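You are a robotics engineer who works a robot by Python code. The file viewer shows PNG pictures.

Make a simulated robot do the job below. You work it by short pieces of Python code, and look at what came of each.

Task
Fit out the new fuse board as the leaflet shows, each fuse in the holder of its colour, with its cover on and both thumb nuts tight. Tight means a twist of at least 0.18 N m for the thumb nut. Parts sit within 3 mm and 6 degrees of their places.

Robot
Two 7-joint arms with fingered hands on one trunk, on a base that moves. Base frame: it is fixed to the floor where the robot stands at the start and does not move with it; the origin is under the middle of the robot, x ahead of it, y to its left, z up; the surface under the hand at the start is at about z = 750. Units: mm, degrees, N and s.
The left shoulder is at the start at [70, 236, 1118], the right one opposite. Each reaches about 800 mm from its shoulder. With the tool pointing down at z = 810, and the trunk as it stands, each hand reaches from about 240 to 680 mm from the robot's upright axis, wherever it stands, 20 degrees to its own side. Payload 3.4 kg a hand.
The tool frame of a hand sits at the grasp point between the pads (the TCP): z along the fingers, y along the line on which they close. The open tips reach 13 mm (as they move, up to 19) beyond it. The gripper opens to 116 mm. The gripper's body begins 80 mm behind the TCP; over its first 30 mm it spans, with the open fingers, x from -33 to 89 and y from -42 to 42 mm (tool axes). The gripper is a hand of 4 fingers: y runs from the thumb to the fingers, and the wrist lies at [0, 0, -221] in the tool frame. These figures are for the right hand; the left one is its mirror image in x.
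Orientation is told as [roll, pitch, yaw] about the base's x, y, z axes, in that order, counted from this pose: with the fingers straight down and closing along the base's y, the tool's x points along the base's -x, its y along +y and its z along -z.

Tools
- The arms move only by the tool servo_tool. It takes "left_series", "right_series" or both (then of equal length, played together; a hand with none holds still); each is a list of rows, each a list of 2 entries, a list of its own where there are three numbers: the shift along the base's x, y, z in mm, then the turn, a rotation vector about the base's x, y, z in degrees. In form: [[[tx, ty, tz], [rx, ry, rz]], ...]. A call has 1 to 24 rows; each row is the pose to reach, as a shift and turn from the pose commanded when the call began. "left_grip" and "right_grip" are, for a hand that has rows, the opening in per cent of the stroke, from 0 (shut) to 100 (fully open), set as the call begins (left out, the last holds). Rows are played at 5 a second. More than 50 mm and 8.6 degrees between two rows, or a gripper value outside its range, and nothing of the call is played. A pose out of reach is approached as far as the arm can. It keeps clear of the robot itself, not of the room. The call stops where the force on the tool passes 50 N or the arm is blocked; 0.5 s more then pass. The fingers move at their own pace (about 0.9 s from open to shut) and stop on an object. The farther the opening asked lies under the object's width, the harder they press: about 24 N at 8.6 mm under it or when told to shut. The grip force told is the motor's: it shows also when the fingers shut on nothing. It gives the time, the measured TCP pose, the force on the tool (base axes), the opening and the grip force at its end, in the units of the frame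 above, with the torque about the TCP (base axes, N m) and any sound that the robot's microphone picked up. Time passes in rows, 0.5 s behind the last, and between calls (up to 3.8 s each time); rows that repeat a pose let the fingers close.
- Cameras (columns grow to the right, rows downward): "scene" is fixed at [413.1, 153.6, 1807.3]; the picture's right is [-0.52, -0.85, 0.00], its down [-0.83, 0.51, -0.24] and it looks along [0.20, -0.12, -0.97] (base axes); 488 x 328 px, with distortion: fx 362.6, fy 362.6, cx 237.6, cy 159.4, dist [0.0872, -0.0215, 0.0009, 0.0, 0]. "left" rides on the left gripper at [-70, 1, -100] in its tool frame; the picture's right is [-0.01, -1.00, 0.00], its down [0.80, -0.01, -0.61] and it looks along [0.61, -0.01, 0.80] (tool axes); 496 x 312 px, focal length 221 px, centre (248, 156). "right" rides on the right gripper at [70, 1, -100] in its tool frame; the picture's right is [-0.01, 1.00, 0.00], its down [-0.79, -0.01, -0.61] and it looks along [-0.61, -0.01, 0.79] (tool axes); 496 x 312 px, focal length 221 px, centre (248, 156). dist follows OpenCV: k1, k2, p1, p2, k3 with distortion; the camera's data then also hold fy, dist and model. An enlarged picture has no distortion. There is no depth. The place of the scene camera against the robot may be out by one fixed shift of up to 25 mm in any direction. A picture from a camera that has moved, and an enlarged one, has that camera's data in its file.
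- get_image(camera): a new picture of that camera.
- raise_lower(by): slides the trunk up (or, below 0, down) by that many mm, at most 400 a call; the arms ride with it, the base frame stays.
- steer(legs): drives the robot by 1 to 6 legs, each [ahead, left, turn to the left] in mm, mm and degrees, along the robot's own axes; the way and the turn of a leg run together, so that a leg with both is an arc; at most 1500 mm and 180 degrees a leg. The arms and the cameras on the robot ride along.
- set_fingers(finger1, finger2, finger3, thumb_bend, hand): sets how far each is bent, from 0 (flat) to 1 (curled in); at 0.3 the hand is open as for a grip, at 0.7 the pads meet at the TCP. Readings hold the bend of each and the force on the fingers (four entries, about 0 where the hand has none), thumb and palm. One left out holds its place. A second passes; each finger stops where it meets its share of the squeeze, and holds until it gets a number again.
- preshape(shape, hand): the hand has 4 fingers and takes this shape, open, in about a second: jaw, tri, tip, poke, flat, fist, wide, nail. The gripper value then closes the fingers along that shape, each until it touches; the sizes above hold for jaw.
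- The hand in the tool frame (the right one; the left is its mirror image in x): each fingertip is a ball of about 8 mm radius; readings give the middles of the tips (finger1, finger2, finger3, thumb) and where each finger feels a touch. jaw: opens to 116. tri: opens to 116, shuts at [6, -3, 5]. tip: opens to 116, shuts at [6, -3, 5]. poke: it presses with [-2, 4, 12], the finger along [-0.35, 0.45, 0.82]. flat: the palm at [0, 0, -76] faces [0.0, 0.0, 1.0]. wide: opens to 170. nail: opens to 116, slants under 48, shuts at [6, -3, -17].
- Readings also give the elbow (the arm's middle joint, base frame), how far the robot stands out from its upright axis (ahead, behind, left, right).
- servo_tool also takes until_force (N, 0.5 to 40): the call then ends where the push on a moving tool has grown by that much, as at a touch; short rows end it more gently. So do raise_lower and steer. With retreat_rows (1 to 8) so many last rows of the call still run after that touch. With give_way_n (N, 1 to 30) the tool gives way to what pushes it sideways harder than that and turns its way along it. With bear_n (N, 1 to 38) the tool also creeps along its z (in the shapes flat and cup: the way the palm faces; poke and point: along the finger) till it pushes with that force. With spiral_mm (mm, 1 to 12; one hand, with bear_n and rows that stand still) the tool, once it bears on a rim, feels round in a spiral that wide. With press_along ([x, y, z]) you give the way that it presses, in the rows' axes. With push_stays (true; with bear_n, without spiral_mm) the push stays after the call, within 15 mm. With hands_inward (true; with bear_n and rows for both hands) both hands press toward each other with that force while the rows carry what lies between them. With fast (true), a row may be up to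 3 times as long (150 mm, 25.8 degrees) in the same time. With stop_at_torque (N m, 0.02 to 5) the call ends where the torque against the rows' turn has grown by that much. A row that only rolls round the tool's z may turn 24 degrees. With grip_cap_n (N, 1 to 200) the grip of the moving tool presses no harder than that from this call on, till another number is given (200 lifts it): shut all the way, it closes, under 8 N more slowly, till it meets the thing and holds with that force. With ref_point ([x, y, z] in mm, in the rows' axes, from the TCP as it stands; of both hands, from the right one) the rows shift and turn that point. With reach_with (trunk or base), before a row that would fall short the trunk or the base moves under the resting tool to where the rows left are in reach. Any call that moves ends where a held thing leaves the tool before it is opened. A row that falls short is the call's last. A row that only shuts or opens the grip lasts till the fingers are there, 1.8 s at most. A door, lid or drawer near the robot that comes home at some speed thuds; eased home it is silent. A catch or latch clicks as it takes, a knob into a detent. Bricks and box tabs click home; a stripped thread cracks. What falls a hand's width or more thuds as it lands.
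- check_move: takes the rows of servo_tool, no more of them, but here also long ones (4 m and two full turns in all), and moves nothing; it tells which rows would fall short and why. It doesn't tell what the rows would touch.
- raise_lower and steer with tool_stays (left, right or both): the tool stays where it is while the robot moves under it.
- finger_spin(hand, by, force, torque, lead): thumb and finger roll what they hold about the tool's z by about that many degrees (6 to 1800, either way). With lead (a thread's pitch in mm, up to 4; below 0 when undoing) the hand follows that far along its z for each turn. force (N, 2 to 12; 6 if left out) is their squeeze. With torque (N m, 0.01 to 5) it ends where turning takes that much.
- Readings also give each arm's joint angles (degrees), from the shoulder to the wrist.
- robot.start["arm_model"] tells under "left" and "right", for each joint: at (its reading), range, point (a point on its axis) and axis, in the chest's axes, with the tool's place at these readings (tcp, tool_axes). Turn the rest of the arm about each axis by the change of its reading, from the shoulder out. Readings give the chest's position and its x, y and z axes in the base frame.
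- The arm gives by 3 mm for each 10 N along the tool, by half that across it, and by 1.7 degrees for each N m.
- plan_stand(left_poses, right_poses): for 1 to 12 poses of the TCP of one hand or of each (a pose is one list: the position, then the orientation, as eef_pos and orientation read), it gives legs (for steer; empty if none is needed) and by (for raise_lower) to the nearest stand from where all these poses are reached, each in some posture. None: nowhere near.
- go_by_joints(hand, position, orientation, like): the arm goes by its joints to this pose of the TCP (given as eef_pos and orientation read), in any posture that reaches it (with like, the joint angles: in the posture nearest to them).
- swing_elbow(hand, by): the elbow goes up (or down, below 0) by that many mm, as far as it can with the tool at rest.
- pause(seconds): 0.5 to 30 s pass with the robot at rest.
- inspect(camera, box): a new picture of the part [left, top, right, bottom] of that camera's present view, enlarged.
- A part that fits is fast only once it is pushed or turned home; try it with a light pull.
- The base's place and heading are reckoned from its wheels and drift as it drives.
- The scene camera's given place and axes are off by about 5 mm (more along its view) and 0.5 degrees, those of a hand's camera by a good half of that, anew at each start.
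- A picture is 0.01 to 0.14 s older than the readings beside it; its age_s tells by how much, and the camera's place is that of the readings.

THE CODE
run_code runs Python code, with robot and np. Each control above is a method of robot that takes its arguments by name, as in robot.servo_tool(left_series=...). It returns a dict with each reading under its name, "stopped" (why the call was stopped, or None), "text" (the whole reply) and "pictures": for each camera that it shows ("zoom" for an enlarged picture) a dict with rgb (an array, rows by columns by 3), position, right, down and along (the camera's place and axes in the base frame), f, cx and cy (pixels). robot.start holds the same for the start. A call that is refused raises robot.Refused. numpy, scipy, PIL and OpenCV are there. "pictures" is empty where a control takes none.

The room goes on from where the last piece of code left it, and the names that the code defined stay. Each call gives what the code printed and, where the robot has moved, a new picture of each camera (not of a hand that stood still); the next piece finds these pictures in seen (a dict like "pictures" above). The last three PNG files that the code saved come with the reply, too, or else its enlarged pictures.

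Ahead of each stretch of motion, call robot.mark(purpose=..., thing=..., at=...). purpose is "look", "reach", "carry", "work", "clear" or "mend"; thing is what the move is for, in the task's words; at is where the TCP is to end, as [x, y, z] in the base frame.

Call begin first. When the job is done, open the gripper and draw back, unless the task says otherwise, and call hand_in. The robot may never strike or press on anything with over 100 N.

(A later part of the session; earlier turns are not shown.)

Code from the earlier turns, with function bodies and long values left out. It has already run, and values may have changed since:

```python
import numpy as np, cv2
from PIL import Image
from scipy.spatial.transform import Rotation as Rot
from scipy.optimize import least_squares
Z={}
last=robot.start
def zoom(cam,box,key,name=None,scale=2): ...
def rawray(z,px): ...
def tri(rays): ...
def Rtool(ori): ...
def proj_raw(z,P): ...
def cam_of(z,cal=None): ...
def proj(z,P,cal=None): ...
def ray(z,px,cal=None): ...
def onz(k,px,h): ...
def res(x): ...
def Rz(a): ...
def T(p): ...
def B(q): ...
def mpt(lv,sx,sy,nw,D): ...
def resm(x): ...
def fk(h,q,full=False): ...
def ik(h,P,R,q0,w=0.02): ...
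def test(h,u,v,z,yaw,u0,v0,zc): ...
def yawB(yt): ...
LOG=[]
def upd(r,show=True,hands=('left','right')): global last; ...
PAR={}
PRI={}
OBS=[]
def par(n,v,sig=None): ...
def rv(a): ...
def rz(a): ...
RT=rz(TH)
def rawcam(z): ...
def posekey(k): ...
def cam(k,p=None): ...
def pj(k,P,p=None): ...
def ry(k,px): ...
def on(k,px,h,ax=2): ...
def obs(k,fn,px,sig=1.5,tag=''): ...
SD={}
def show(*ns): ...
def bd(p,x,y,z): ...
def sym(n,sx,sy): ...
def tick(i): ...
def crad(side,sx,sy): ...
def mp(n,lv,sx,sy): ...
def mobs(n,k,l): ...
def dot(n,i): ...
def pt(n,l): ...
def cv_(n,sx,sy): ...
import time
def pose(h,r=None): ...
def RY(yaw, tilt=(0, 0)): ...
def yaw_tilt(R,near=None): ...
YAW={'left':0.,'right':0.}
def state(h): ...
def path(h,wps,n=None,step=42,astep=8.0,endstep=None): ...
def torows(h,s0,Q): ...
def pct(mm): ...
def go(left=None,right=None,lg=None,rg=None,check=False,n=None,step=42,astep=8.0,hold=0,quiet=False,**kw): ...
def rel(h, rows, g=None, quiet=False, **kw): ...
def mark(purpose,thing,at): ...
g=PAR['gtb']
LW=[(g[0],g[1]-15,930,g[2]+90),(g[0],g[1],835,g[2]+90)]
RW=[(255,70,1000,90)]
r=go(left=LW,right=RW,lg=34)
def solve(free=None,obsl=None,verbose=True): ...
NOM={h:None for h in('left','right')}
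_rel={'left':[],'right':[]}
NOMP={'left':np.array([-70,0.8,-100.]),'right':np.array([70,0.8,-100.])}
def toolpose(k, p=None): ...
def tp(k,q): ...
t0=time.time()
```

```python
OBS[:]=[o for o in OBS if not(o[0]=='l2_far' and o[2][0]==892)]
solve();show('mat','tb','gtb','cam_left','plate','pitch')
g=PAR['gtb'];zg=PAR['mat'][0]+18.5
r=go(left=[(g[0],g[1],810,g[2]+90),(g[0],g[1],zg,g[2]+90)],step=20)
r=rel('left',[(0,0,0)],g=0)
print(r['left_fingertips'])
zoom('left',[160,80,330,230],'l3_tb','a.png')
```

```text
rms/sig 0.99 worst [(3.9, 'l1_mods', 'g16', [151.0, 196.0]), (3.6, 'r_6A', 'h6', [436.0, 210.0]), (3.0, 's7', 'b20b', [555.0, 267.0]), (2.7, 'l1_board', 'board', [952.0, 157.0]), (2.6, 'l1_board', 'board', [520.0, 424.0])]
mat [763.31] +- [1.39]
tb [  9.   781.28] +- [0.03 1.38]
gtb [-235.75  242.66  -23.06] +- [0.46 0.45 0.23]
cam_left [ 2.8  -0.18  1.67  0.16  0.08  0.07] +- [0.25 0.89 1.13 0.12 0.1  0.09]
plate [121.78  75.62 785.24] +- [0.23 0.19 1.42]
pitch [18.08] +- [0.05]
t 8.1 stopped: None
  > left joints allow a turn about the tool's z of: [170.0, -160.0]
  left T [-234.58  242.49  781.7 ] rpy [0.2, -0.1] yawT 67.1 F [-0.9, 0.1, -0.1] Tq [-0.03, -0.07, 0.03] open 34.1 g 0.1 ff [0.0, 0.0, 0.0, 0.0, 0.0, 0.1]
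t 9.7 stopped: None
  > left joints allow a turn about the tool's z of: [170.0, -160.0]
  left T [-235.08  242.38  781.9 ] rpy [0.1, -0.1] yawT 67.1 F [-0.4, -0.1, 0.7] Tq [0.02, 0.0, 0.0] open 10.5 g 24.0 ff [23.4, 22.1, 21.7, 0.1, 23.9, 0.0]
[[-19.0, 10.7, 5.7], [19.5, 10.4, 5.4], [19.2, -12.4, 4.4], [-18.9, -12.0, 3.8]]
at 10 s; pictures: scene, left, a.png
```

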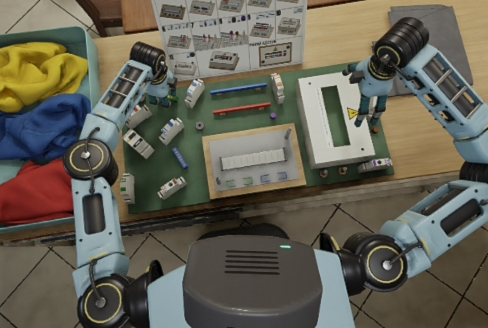

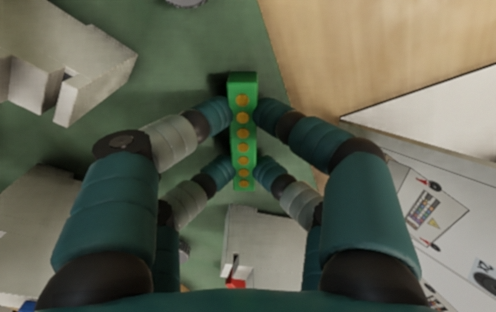

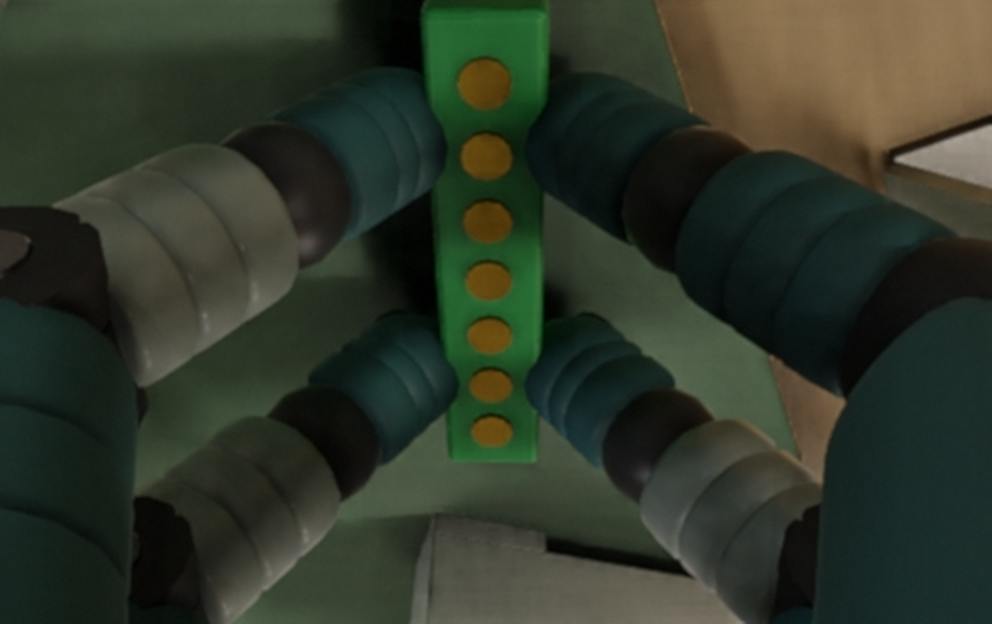

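```python
par('gtb_h',PAR['gtb'])
for i,px in enumerate([(485,84),(486,156),(487,222),(488,282),(490,336),(491,385),(492,431)]):obs('l3_tb',dot('gtb_h',i-3),px,1.5,'gtb')
solve();show('mat','tb','gtb','gtb_h','cam_left','plate','pitch','board','crad')
o,R=toolpose('l3_tb');c=np.r_[PAR['gtb_h'][:2],PAR['tb'][1]];q_tb=R.T@(c-o);print('in tool',q_tb,'yaw',yaw_tilt(R,67),PAR['gtb_h'][2]+90)
cp=bd(PAR,-PAR['crad'][0],PAR['crad'][1],PAR['plate'][2]+18)
yw=90+PAR['board'][2]+yaw_tilt(R,67)[0]-(PAR['gtb_h'][2]+90)
tg=cp-RY(yw)@q_tb;print(tg,yw)
mark('carry','green terminal block',tg)
s0=state('left')
r=go(left=[(s0[0],s0[1],830,s0[3]),(-190,190,885,72),(-80,20,885,yw),(tg[0],tg[1],850,yw),(tg[0],tg[1],tg[2]+16,yw)])
zoom('left',[150,40,346,230],'l4_tb','a.png')
zoom('scene',[205,150,285,205],'s_t1','b.png')
zoom('right',[255,165,345,235],'r_t1','c.png')
```

```text
rms/sig 0.98 worst [(3.9, 'l1_mods', 'g16', [151.0, 196.0]), (3.6, 'r_6A', 'h6', [436.0, 210.0]), (2.9, 's7', 'b20b', [555.0, 267.0]), (2.7, 'l1_board', 'board', [952.0, 157.0]), (2.7, 'l1_board', 'board', [520.0, 424.0])]
mat [763.4] +- [1.37]
tb [  9.01 781.38] +- [0.03 1.36]
gtb [-235.73  242.65  -23.06] +- [0.45 0.45 0.23]
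gtb_h [-235.23  242.49  -22.22] +- [0.71 0.52 0.27]
cam_left [ 2.79 -0.17  1.71  0.17  0.09  0.07] +- [0.25 0.88 1.13 0.12 0.1  0.09]
plate [121.77  75.61 785.32] +- [0.23 0.19 1.4 ]
pitch [18.07] +- [0.05]
board [-3.82  3.42  0.19] +- [0.48 0.49 0.09]
crad [ 50.   -60.17  36.73   8.73 789.86] +- [0.14 0.15 0.13 0.1  1.39]
in tool [-0.25 -0.38 -0.16] yaw (np.float64(67.0334590170003), array([-0.11,  0.14])) 67.7790217871466
[-53.38 -57.3  803.16] 89.44071028593177
t 12.9 stopped: None
  > left joints allow a turn about the tool's z of: [270.0, -70.0]
  left T [-52.58 -58.6  820.4 ] rpy [-0.2, -0.1] yawT 89.4 F [-0.3, -0.6, -1.4] Tq [-0.01, -0.01, -0.01] open 10.0 g 23.7 ff [22.8, 22.6, 22.3, 0.1, 23.2, 0.0]
at 13 s; pictures: scene, left, a.png, b.png, c.png
```

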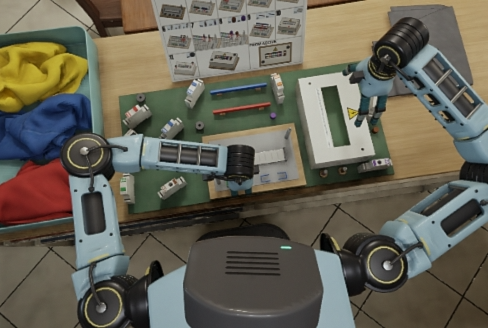

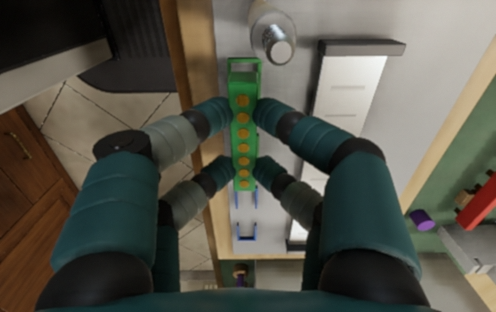

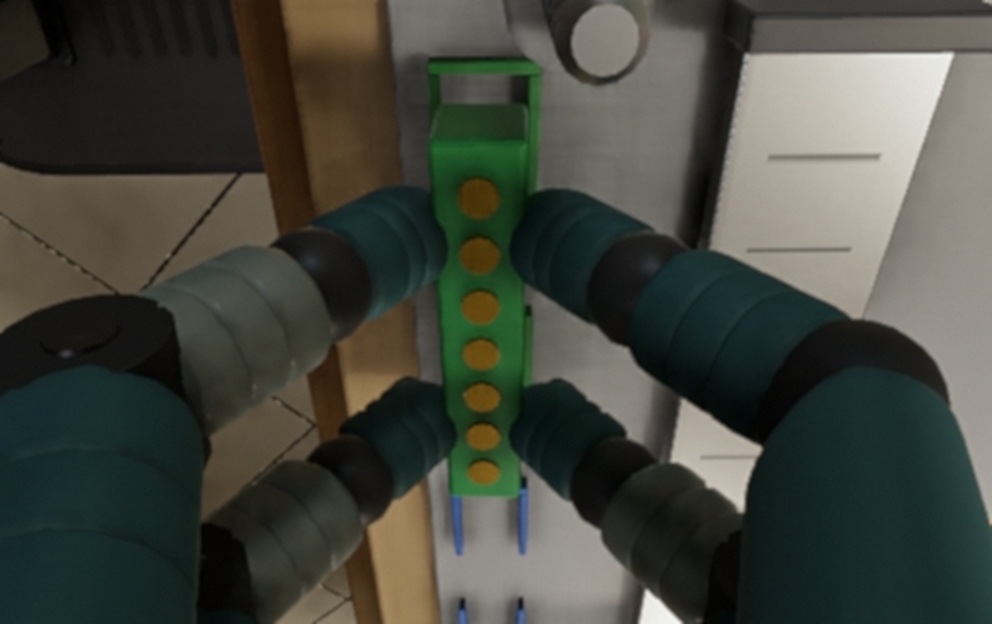

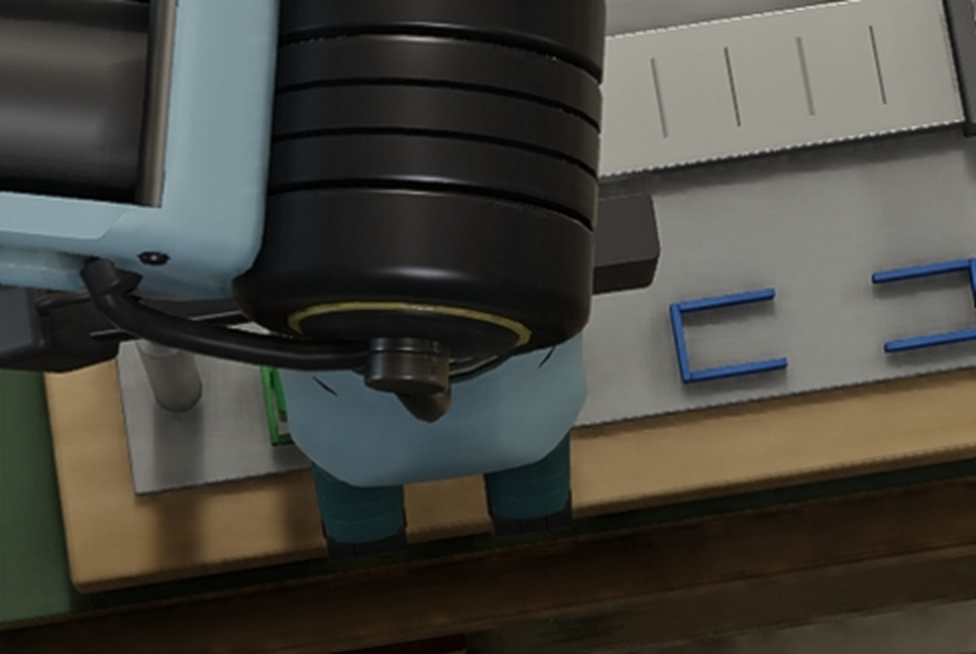

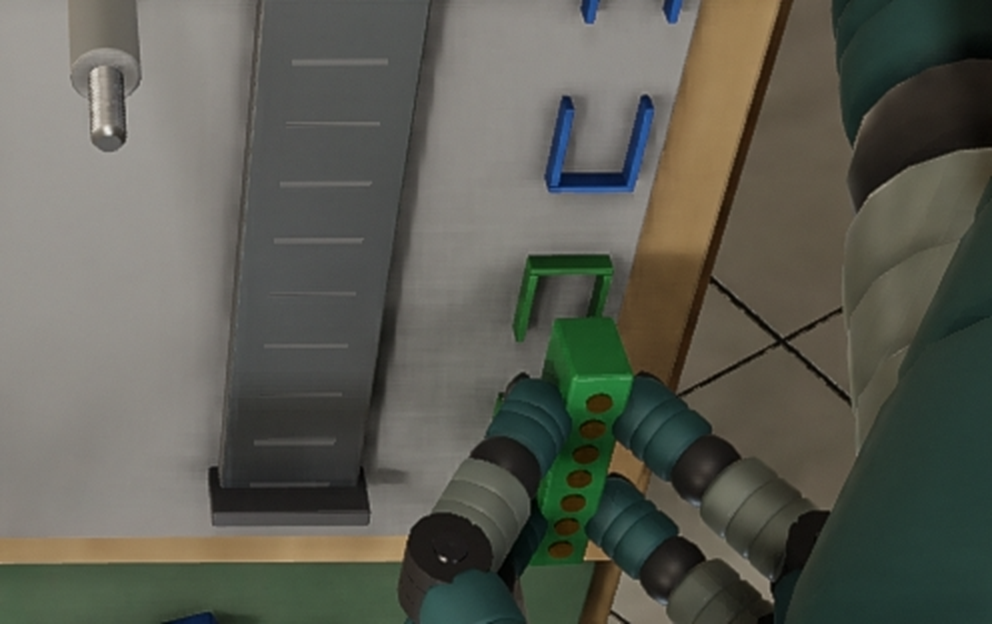

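```python
par('hb',[-53,-58,820,0,0])
def hdot(n,i): return lambda p:rz(p[n][3])@rv([0,p[n][4],0])@np.array([i*p['tb'][0],0,0])+p[n][:3]
for i,px in enumerate([(479,199),(480,256),(481,308),(482,355),(483,398),(483,437),(484,472)]):obs('l4_tb',hdot('hb',i-3),px,1.5,'hb')
for i,px in enumerate([(599,403),(592,429),(586,454),(579,479),(573,503),(567,527),(560,549)]):obs('r_t1',hdot('hb',3-i),px,1.5,'hb')
for fn,px in [(crad(-1,-1,-1),(434,67)),(crad(-1,-1,1),(536,69)),(tick(-4),(824,157)),(tick(-3),(799,250))]:obs('l4_tb',fn,px,1.5,'board')
obs('l4_tb',sym('post',-1,-1),(604,41),4,'board')
for fn,px in [(tick(i-4),q) for i,q in enumerate([(295,441),(301,395),(306,346),(312,294),(319,241),(326,184),(333,124),(340,62)])]+[(crad(-1,1,1),(533,270)),(crad(-1,1,-1),(608,270)),(crad(1,-1,1),(551,189)),(crad(1,-1,-1),(630,189)),(sym('post',1,1),(108,138))]:obs('r_t1',fn,px,1.5,'board')
solve();show('hb','mat','tb','cam_left','cam_right','plate','pitch','board','crad','rail','post','md')
cp=bd(PAR,-PAR['crad'][0],PAR['crad'][1],PAR['plate'][2]+18);print(cp,cp-PAR['hb'][:3])
o,R=toolpose('l4_tb');print(o,R.T@(PAR['hb'][:3]-o))
```

```text
rms/sig 0.96 worst [(3.9, 'l1_mods', 'g16', [151.0, 196.0]), (3.6, 'r_6A', 'h6', [436.0, 210.0]), (3.4, 'r_b2', 'board', [361.0, 153.0]), (2.9, 's7', 'b20b', [555.0, 267.0]), (2.8, 'l1_board', 'board', [520.0, 424.0])]
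hb [-53.06 -57.18 821.63   0.15   0.08] +- [0.47 0.34 1.32 0.26 0.4 ]
mat [763.63] +- [1.35]
tb [  9.01 781.58] +- [0.03 1.33]
cam_left [ 2.69 -0.3   1.71  0.17  0.13  0.05] +- [0.24 0.85 1.09 0.1  0.09 0.08]
cam_right [ 0.61  1.5  -2.14 -0.24  0.04 -0.23] +- [0.69 0.96 1.09 0.08 0.09 0.09]
plate [121.66  75.5  785.92] +- [0.21 0.18 1.36]
pitch [18.04] +- [0.04]
board [-3.79  3.81  0.2 ] +- [0.4  0.31 0.08]
crad [ 49.96 -60.01  36.71   8.7  790.49] +- [0.12 0.12 0.11 0.08 1.34]
rail [ 90.41  17.12 793.48] +- [0.21 0.16 1.33]
post [108.21  51.98 872.36] +- [0.22 0.17 1.33]
md [17.07 44.55 79.57 47.87 73.76] +- [0.07 0.11 0.13 0.26 0.28]
[-53.54 -56.37 803.92] [ -0.48   0.81 -17.7 ]
[-53.03 -57.79 821.69] [-0.04 -0.61  0.07]
at 13 s; pictures: none, as the robot has not moved
```

```python
mark('work','green terminal block',(-53.5,-57,804))
r=rel('left',[(-0.5,0.8,-5),(-0.5,0.8,-10),(-0.5,0.8,-14),(-0.5,0.8,-17),(-0.5,0.8,-19),(-0.5,0.8,-21),(-0.5,0.8,-23)],until_force=10)
zoom('left',[150,40,346,230],'l5_tb','a.png')
zoom('right',[255,165,345,235],'r_t2','c.png')
```

```text
t 14.5 stopped: stopped in row 6 (left hand): the force on the tool changed by as much as was asked; the commanded pose now lies on the row's line, as far along as the tool got
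  > left joints allow a turn about the tool's z of: [270.0, -70.0]
  > stopped in row 6 (left hand): the force on the tool changed by as much as was asked; the commanded pose now lies on the row's line, as far along as the tool got
  left T [-54.29 -57.16 809.4 ] rpy [-0.3, -0.1] yawT 89.4 F [-0.6, 0.3, 2.4] Tq [0.0, -0.03, 0.0] open 10.4 g 23.7 ff [23.1, 23.9, 24.1, 0.1, 23.3, 0.0]
at 14 s; pictures: scene, left, a.png, c.png
```

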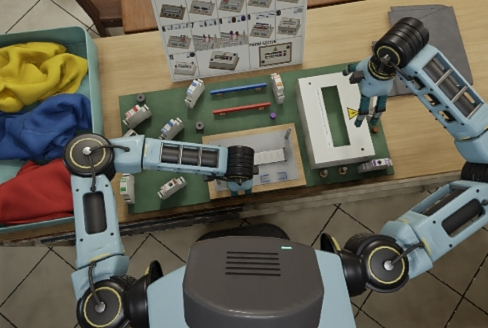

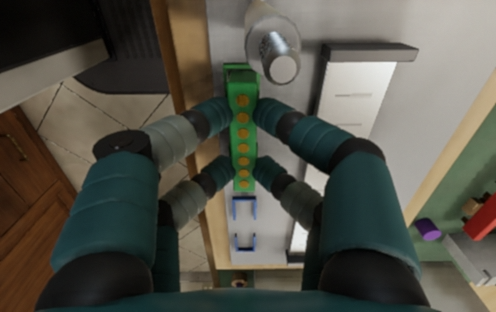

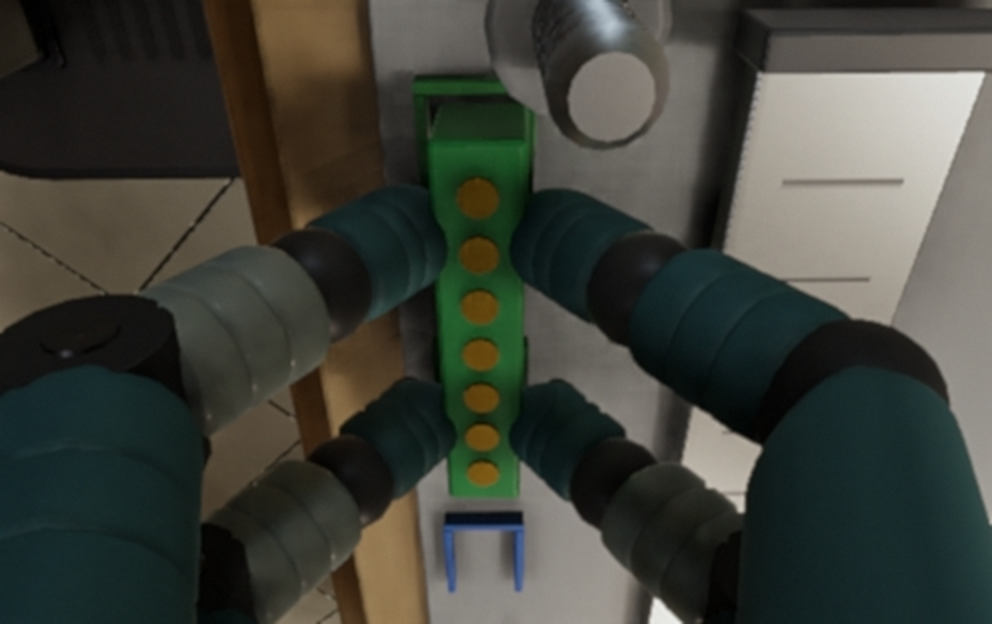

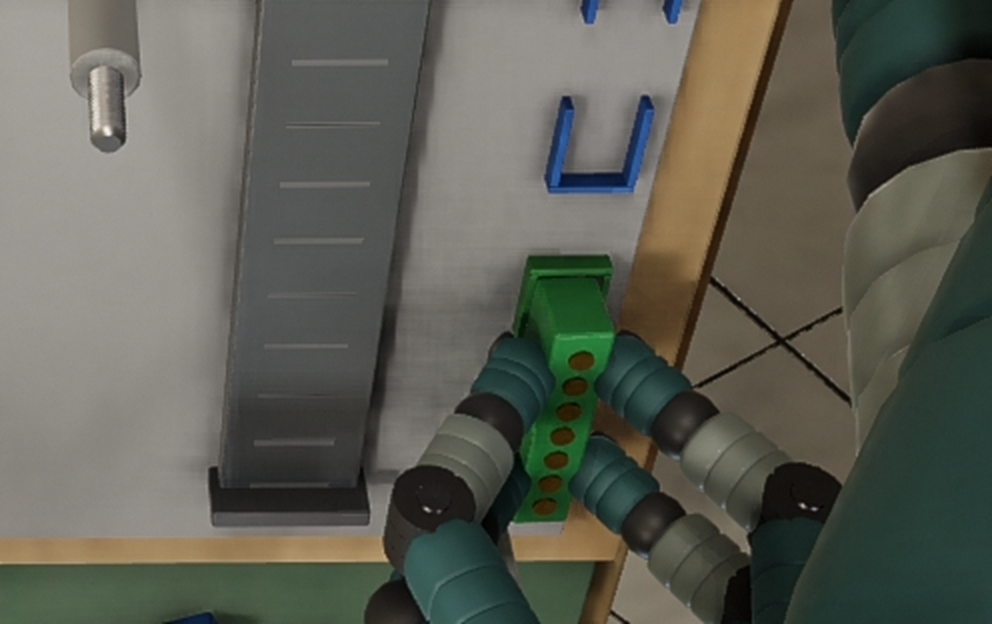

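```python
zoom('left',[203,55,285,107],'l5a','a.png')
zoom('left',[203,170,285,222],'l5b','b.png')
zoom('right',[285,185,330,215],'r_t3','c.png')
print(toolpose('l5a')[0],toolpose('l4_tb')[0])
```

```text
[-51.74 -57.5  809.21] [-53.03 -57.79 821.69]
at 14 s; pictures: a.png, b.png, c.png
```

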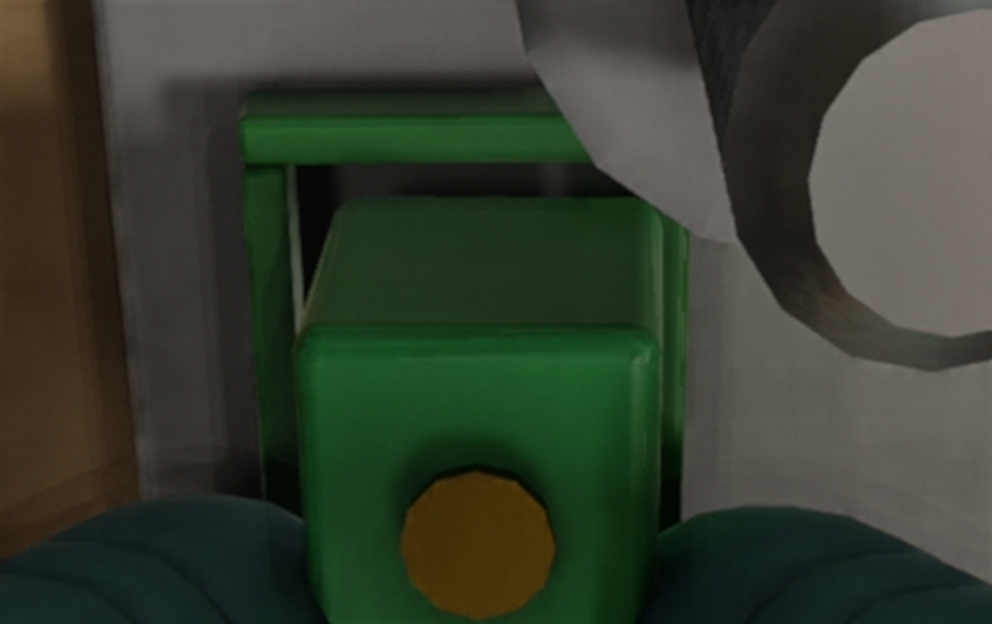

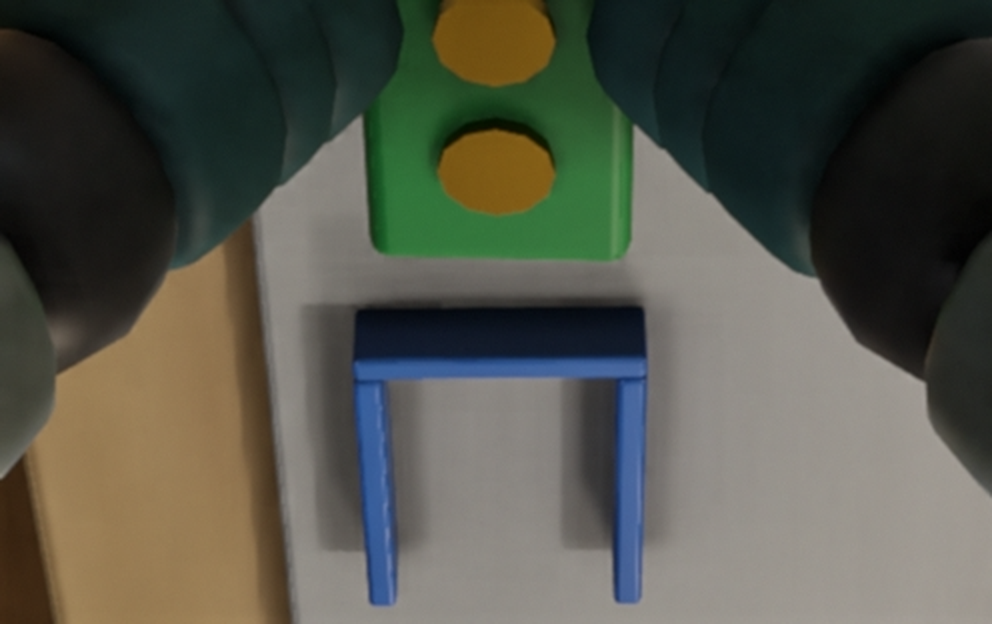

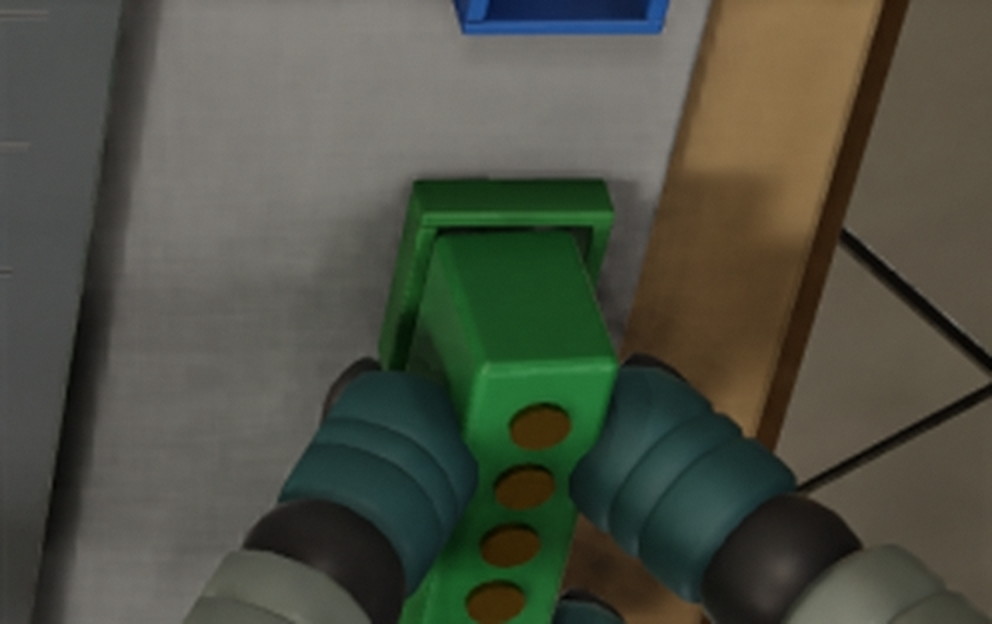

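```python
r=rel('left',[(0,-1.15,0.8),(0,-1.15,0.3),(0,-1.15,-2),(0,-1.15,-4),(0,-1.15,-6),(0,-1.15,-8),(0,-1.15,-10),(0,-1.15,-12),(0,-1.15,-14)],until_force=16)
zoom('left',[203,55,285,107],'l6a','a.png')
zoom('right',[285,185,330,215],'r_t4','c.png')
```

```text
t 16.8 stopped: stopped in row 9 (left hand): the force on the tool changed by as much as was asked; the commanded pose now lies on the row's line, as far along as the tool got
  > left joints allow a turn about the tool's z of: [270.0, -70.0]
  > heard: snap
  > stopped in row 9 (left hand): the force on the tool changed by as much as was asked; the commanded pose now lies on the row's line, as far along as the tool got
  left T [-52.96 -58.22 804.1 ] rpy [-0.1, -0.1] yawT 89.4 F [3.0, 2.5, 1.7] Tq [-0.04, 0.06, 0.02] open 11.1 g 24.0 ff [23.6, 24.0, 24.1, 0.1, 25.1, 0.0]
at 17 s; pictures: scene, left, a.png, c.png
```

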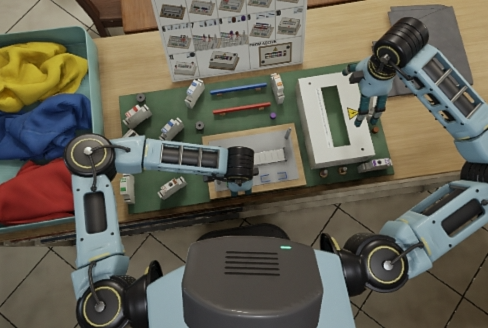

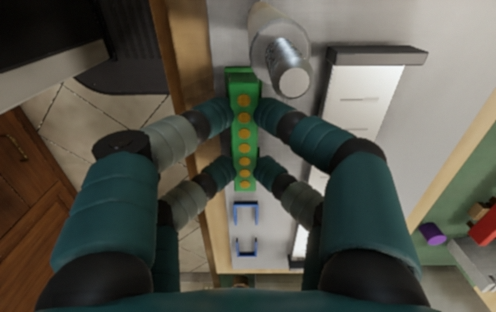

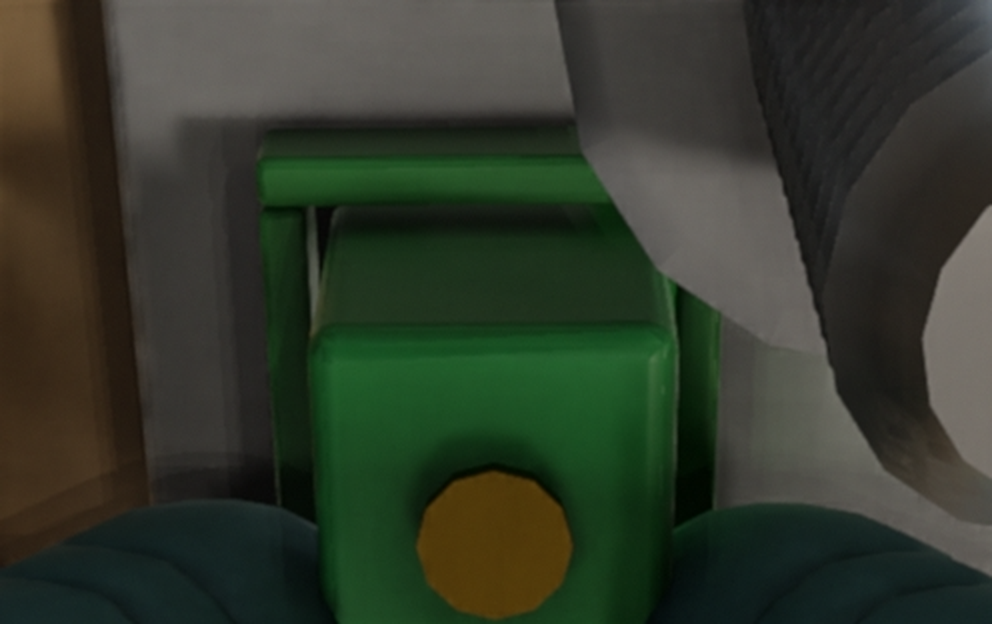

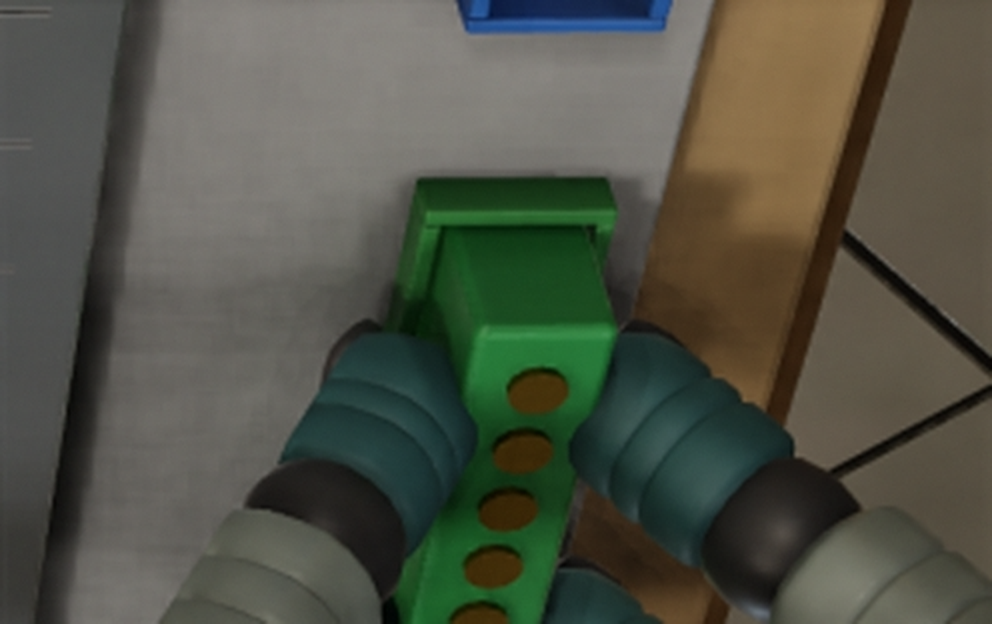

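```python
r=rel('left',[(0,0,1.2),(0,0,2.2),(0,0,3.0)],until_force=5)
```

```text
t 18.0 stopped: stopped in row 3 (left hand): the force on the tool changed by as much as was asked; the commanded pose now lies on the row's line, as far along as the tool got
  > left joints allow a turn about the tool's z of: [270.0, -70.0]
  > stopped in row 3 (left hand): the force on the tool changed by as much as was asked; the commanded pose now lies on the row's line, as far along as the tool got
  left T [-53.92 -60.04 805.6 ] rpy [-0.1, 0.0] yawT 89.5 F [-1.0, -0.7, -2.5] Tq [-0.02, 0.09, 0.01] open 11.1 g 24.6 ff [24.0, 24.0, 23.4, 0.0, 23.6, 0.1]
at 18 s; pictures: scene
```

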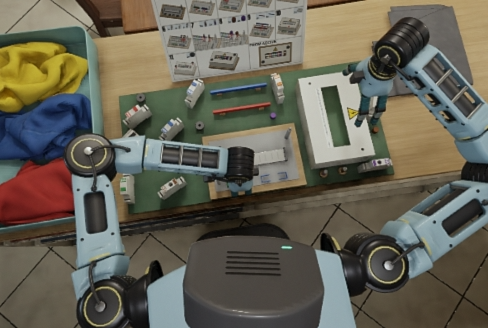

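```python
for n in PRI:
    if n.startswith('pose_'): PRI[n]=(PRI[n][0],np.array([.7,.7,.7,.1,.1,.1]))
def obs(k,fn,px,sig=1.5,tag=''):
    if Z[k]['cam']!='scene' and posekey(k) not in PAR: par(posekey(k),np.zeros(6),[.7,.7,.7,.1,.1,.1])
    OBS.append((k,fn,np.array(px,float),sig,tag))
def meas(h,r=None):
    r=last if r is None else r
    p,R=pose(h,r);pic=r.get('pictures',{}).get(h)
    if pic is not None:
        o,Rc=rawcam(dict(pic));R2=Rc@NOM[h].T;p=(p+o-R2@NOMP[h])/2;R=Rot.from_matrix([R,R2]).mean().as_matrix()
    return p,R
EST={h:meas(h) for h in('left','right')}
EST['left']=(np.array([-53.3,-58.8,805.3]),EST['left'][1])
def track(h,rows,r):
    p,R=EST[h];pm,Rm=meas(h,r)
    t=RT.T@np.array(rows[-1][0]);dR=rv(RT.T@np.array(rows[-1][1]));pp=p+t;Rp=dR@R
    if r['stopped'] or np.linalg.norm(pp-pm)>4:
        pts=np.array([p]+[p+RT.T@np.array(w[0]) for w in rows]);best=None
        for a,b in zip(pts[:-1],pts[1:]):
            d=b-a;x=np.clip((pm-a)@d/max(d@d,1e-9),0,1);q=a+x*d
            if best is None or np.linalg.norm(q-pm)<np.linalg.norm(best-pm):best=q
        pp=best if np.linalg.norm(best-pm)<3 else pm
        EST[h]=(pp,Rm);return
    w=0.3
    EST[h]=(pp+w*(pm-pp),rv(w*np.degrees(Rot.from_matrix(Rm@Rp.T).as_rotvec()))@Rp)
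def state(h):
    p,R=EST[h];y,t=yaw_tilt(R,YAW[h]);YAW[h]=y;return np.r_[p,y,t]
def servo(**a):
    r=robot.servo_tool(**a)
    for h in('left','right'):
        if h+'_series' in a: track(h,a[h+'_series'],r)
    return r
def upd(r,show=True,hands=('left','right')):
    global last
    last=r;LOG.append({k:v for k,v in r.items() if k!='pictures'})
    if show:
        print('t',r.get('clock'),'stopped:',(r.get('stopped') or '')[:150])
        std=('clock','left_','right_','trunk travel','robot x','stands out','chest','stopped in','left joints allow','right joints allow')
        for ln in r['text'].split('\n'):
            if not ln.startswith(std): print('  >',ln)
        for h in hands:
            p,R=meas(h,r);y,t=yaw_tilt(R,YAW[h])
            print(' ',h,'meas',p,'est',EST[h][0],'yaw %.1f'%y,'tilt',t,'F',r[h+'_force'],'Tq',r[h+'_torque'],'open',r[h+'_opening'],'g',r[h+'_gripper_force'],'ff',r[h+'_finger forces'],'q7',r[h+'_joint angles'][6])
    return r
def go(left=None,right=None,lg=None,rg=None,check=False,n=None,step=42,astep=8.0,hold=0,pre=0,quiet=False,**kw):
    hs={h:w for h,w in(('left',left),('right',right)) if w is not None}
    if n is None:n=max(len(path(h,w,None,step,astep)[1]) for h,w in hs.items())
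    PQ={h:path(h,w,n,step,astep) for h,w in hs.items()}
    PQ={h:(s0,np.r_[np.repeat(s0[None],pre,0),Q,np.repeat(Q[-1:],hold,0)]) for h,(s0,Q) in PQ.items()};n+=hold+pre
    if check:
        for a in range(0,n,24):
            r=robot.check_move(**{h+'_series':torows(h,s0,Q[a:a+24]) for h,(s0,Q) in PQ.items()});print(n,'rows;',[l for l in r['text'].split('\n') if 'fingertips' not in l])
        return
    m=int(np.ceil(n/24));cuts=np.linspace(0,n,m+1).round().astype(int)
    for a,b in zip(cuts[:-1],cuts[1:]):
        args={h+'_series':torows(h,s0 if a==0 else Q[a-1],Q[a:b]) for h,(s0,Q) in PQ.items()}
        if a==0:
            if lg is not None:args['left_grip']=pct(lg)
            if rg is not None:args['right_grip']=pct(rg)
        r=servo(**args,**kw)
        for h,(s0,Q) in PQ.items():YAW[h]=Q[b-1][3] if not r['stopped'] else (Q[b-1][3]+(s0 if a==0 else Q[a-1])[3])/2
        upd(r,show=(b==n and not quiet) or bool(r['stopped']),hands=list(hs))
        if r['stopped']:break
    return r
def rel(h,rows,g=None,quiet=False,**kw):
    ser=[[[float(x) for x in RT@np.array(w[:3],float)],[float(x) for x in RT@np.array([w[4] if len(w)>4 else 0,w[5] if len(w)>5 else 0,w[3] if len(w)>3 else 0],float)]] for w in rows]
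    a={h+'_series':ser}
    if g is not None:a[h+'_grip']=pct(g)
    return upd(servo(**a,**kw),show=not quiet,hands=[h])
b=PAR['btb'];s0=state('left')
mark('clear','green terminal block',(s0[0],s0[1],860))
r=rel('left',[(0,0,-0.7)],g=32,quiet=True)
mark('reach','blue terminal block',(b[0],b[1],782))
r=go(left=[(s0[0],s0[1],860,s0[3]),(-100,-10,905,70),(b[0],b[1],875,b[2]+90),(b[0],b[1],825,b[2]+90)],hold=1)
zoom('left',[160,45,330,175],'l7_tb','a.png')
zoom('scene',[200,120,312,200],'s_board2','b.png')
```

```text
t 22.3 stopped: 
  left meas [-218.44   46.3   824.6 ] est [-216.91   45.18  824.88] yaw 23.9 tilt [-0.33 -0.25] F [0.0, 0.1, -0.1] Tq [0.04, 0.02, 0.01] open 32.9 g 0.1 ff [0.0, 0.0, 0.1, 0.1, 0.0, 0.1] q7 3.5
at 22 s; pictures: scene, left, a.png, b.png
```

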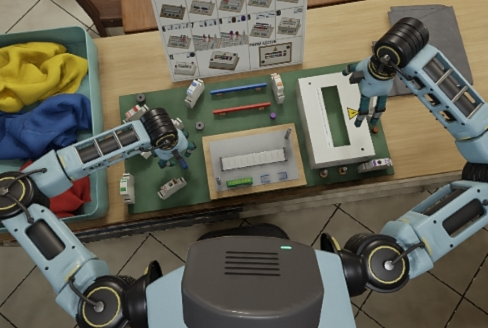

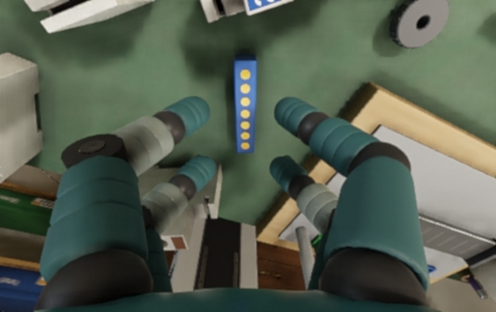

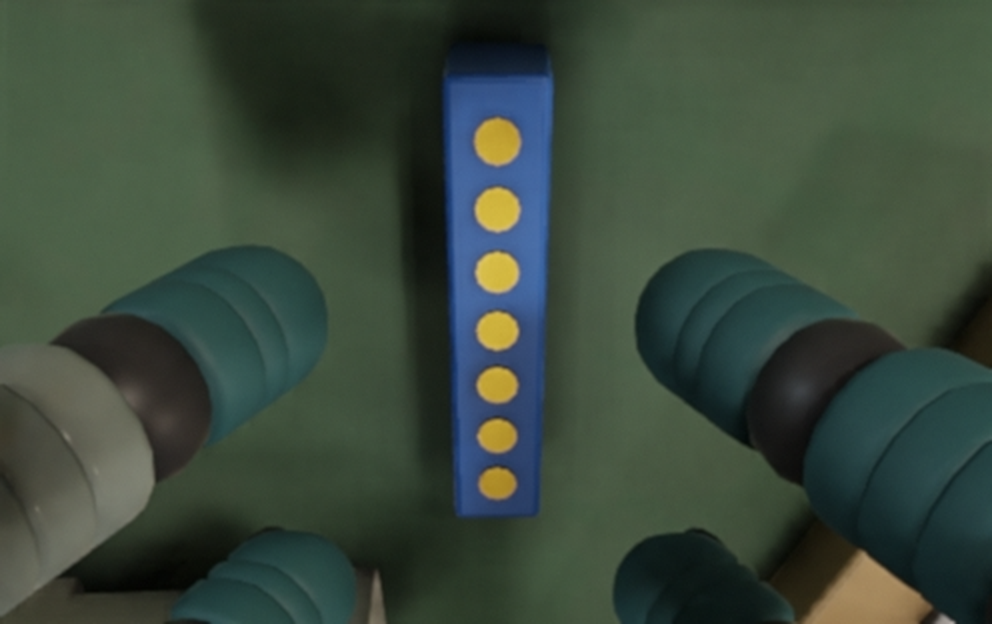

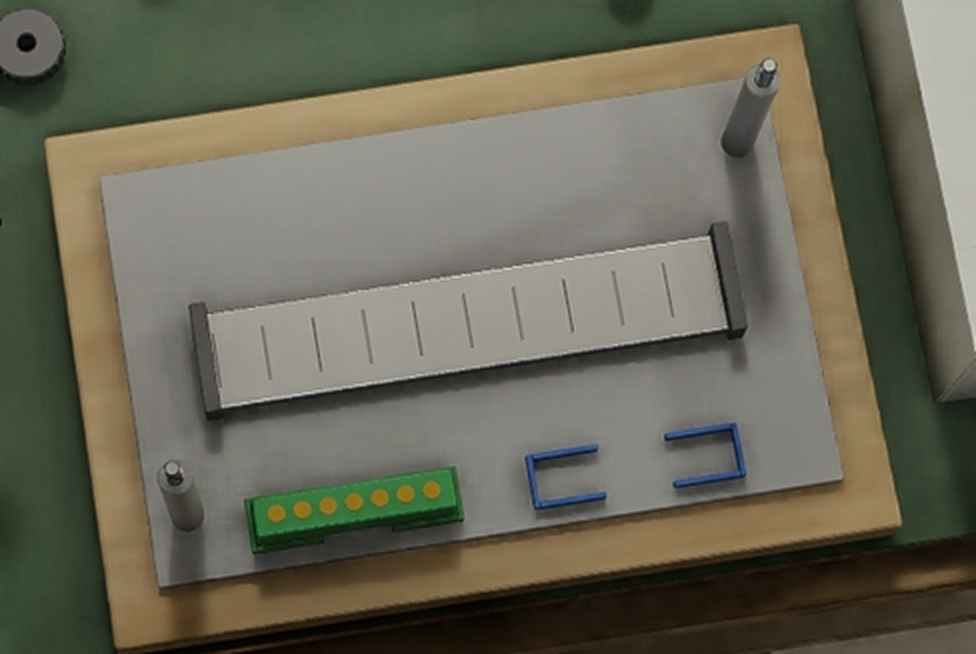

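```python
def blobs(k,col='yellow',minA=20):
    im=Z[k]['rgb'].astype(float);R_,G_,B_=im[...,0],im[...,1],im[...,2]
    m=((R_>B_*1.8+10)&(R_>G_*1.0)&(R_>40)).astype(np.uint8)
    n,lab,st,cen=cv2.connectedComponentsWithStats(m)
    out=[(cen[i]+0.5)*Z[k]['scale'] for i in range(1,n) if st[i,4]>minA and st[i,4]<2500 and st[i,4]>0.6*st[i,2]*st[i,3] and 0.5<st[i,2]/st[i,3]<2]
    return np.array(sorted(out,key=lambda p:p[1]))
print(blobs('l7_tb'))
r=upd(robot.pause(seconds=1.0),hands=['left'])
zoom('left',[160,45,330,175],'l8_tb');print(blobs('l8_tb'))
print(toolpose('l7_tb')[0],toolpose('l8_tb')[0])
Image.fromarray(Z['l8_tb']['rgb']).save('a.png')
```

```text
[[497.53 140.96]
 [497.75 208.77]
 [497.44 271.8 ]
 [497.66 330.19]
 [497.66 384.26]
 [497.72 434.73]
 [497.79 482.52]]
t 23.3 stopped: 
  left meas [-218.52   46.48  824.8 ] est [-216.91   45.18  824.88] yaw 24.1 tilt [-0.23 -0.21] F [0.3, -0.1, 0.1] Tq [0.0, 0.0, 0.01] open 32.9 g 0.2 ff [0.1, 0.0, 0.1, 0.1, 0.1, 0.0] q7 3.6
[[498.   143.24]
 [497.88 210.89]
 [497.73 273.59]
 [497.94 332.11]
 [497.79 385.74]
 [497.7  436.43]
 [497.48 484.08]]
[-217.68   44.93  822.94] [-217.77   45.04  823.15]
at 23 s; pictures: scene, a.png
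```

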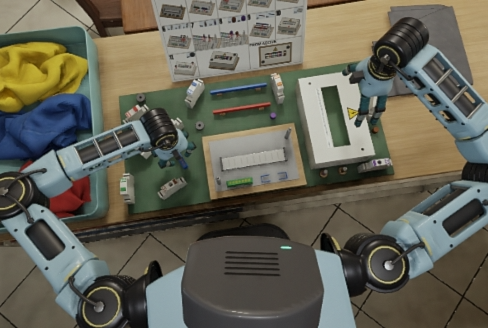

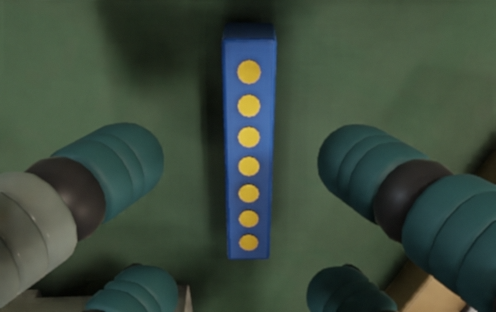

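```python
PS=np.array([1.1,1.1,1.1,.12,.12,.12])
for n in PRI:
    if n.startswith('pose_'): PRI[n]=(PRI[n][0],PS.copy())
def obs(k,fn,px,sig=1.5,tag=''):
    if Z[k]['cam']!='scene' and posekey(k) not in PAR: par(posekey(k),np.zeros(6),PS)
    OBS.append((k,fn,np.array(px,float),sig,tag))
for i,px in enumerate(blobs('l8_tb')):obs('l8_tb',dot('btb',i-3),px,0.7,'btb')
solve();show('mat','tb','cam_left','cam_right','plate','pitch','btb',posekey('l8_tb'))
o,R=toolpose('l8_tb');print(o,yaw_tilt(R,24))
b=PAR['btb'];d=np.r_[b[:2],PAR['mat'][0]+18.5]-o;dy=b[2]+90-yaw_tilt(R,24)[0];print(d,dy)
```

```text
rms/sig 0.93 worst [(3.9, 'l1_mods', 'g16', [151.0, 196.0]), (3.6, 'r_6A', 'h6', [436.0, 210.0]), (3.1, 'r_b2', 'board', [361.0, 153.0]), (2.9, 's7', 'b20b', [555.0, 267.0]), (2.8, 'l1_board', 'board', [520.0, 424.0])]
mat [763.37] +- [1.49]
tb [  9.   781.31] +- [0.03 1.46]
cam_left [ 2.73 -0.21  1.62  0.21  0.12  0.07] +- [0.28 0.94 1.23 0.12 0.11 0.12]
cam_right [ 0.66  1.43 -2.01 -0.19  0.02 -0.22] +- [1.   1.16 1.28 0.09 0.11 0.12]
plate [121.68  75.57 785.45] +- [0.31 0.23 1.49]
pitch [18.04] +- [0.05]
btb [-216.37   44.73  -65.9 ] +- [0.68 0.7  0.19]
pose_left_808.5_188.3_922.7 [-0.23  0.23  0.62 -0.01 -0.   -0.01] +- [0.61 0.67 0.65 0.12 0.12 0.11]
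[-218.01   45.24  823.78] (np.float64(24.066903210705675), array([-0.34, -0.16]))
[  1.64  -0.51 -41.91] 0.03540401853265962
at 23 s; pictures: none, as the robot has not moved
```

```python
def gray(k): return cv2.cvtColor(Z[k]['rgb'],cv2.COLOR_RGB2GRAY).astype(np.float32)
def match(k0,k1,px,hw=11,sr=14):
    a,b_=gray(k0),gray(k1);x,y=int(px[0]/2),int(px[1]/2)
    a=cv2.copyMakeBorder(a,40,40,40,40,cv2.BORDER_REPLICATE);b_=cv2.copyMakeBorder(b_,40,40,40,40,cv2.BORDER_REPLICATE);x+=40;y+=40
    t=a[y-hw:y+hw+1,x-hw:x+hw+1];w=b_[y-hw-sr:y+hw+sr+1,x-hw-sr:x+hw+sr+1]
    t=cv2.resize(t,None,fx=4,fy=4,interpolation=cv2.INTER_CUBIC);w=cv2.resize(w,None,fx=4,fy=4,interpolation=cv2.INTER_CUBIC)
    c=cv2.matchTemplate(w,t,cv2.TM_CCOEFF_NORMED);_,mx,_,l=cv2.minMaxLoc(c)
    return (np.array(l)/4-sr)*2,mx
BN=PAR['board'].copy()
def trackboard(k=None,verbose=True):
    global BN
    if k is None:k='sb%d'%len(Z);zoom('scene',[200,120,312,200],k)
    fs=[sym('plate',-1,-1),sym('plate',1,-1),sym('plate',-1,1),sym('wood',-1,-1),sym('wood',1,-1),sym('wood',1,1),sym('wood',-1,1),sym('post',-1,-1),sym('post',1,1)]
    L=[]
    for fn in fs:
        px=pj('s_board',fn(PAR))[0];d,c=match('s_board',k,px)
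        if c>0.93:L.append((fn,px+d))
    if len(L)<2:print('board not seen',len(L));return BN
    def f(x):
        p=dict(PAR);p['board']=x;return np.concatenate([pj(k,fn(p),p)[0]-px for fn,px in L])
    s_=least_squares(f,BN,loss='soft_l1',f_scale=0.5);BN=s_.x
    if verbose:print('board now',BN,'n',len(L),'res',np.abs(s_.fun).max().round(2))
    return BN
def bn(x,y,z): return rz(BN[2])@np.array([x,y,0])+[BN[0],BN[1],z]
trackboard('s_board2');print(PAR['board'])
r=rel('left',[np.r_[d[:2]*a,d[2]*c,0,0.3*a,0.15*a] for a,c in[(0.6,0.25),(1,0.6),(1,0.87),(1,1)]],quiet=True)
r=rel('left',[(0,0,0)],g=0)
zoom('left',[160,80,330,230],'l9_tb');bl=blobs('l9_tb');print(bl)
def fit_held_tb(k,bl):
    o,R=toolpose(k);y=yaw_tilt(R,YAW['left'])[0]
    def f(x): return (pj(k,np.array([rz(x[3])@rv([0,x[4],0])@np.array([(i-3)*9.0,0,0])+x[:3] for i in range(7)]))-bl).ravel()
    s_=least_squares(lambda x:np.r_[f(x),x[4]*1.0],np.r_[o,y-90,0]);return R.T@(s_.x[:3]-o),s_.x[3]+90-y,s_.x,np.abs(s_.fun).max()
q,dyaw,xx,e=fit_held_tb('l9_tb',bl);print(q,dyaw,xx,e)
```

```text
board now [-3.39  3.33  0.4 ] n 6 res 0.76
[-3.87  3.75  0.17]
t 26.1 stopped: 
  left meas [-214.39   44.23  781.8 ] est [-214.8    44.45  782.44] yaw 24.0 tilt [ 0.26 -0.1 ] F [0.3, 0.5, 0.3] Tq [0.02, -0.01, 0.02] open 10.2 g 23.5 ff [23.0, 21.7, 21.6, 0.0, 23.2, 0.0] q7 4.5
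[[474.59  75.55]
 [477.03 149.33]
 [478.48 214.3 ]
 [480.56 274.1 ]
 [482.19 329.1 ]
 [484.06 379.11]
 [485.23 424.66]]
[-1.36  0.66  0.03] 0.9191798666430202 [-214.24   46.16  783.17  -65.04    0.24] 0.6419515689254638
at 26 s; pictures: scene, left, 099_zoom.png
```

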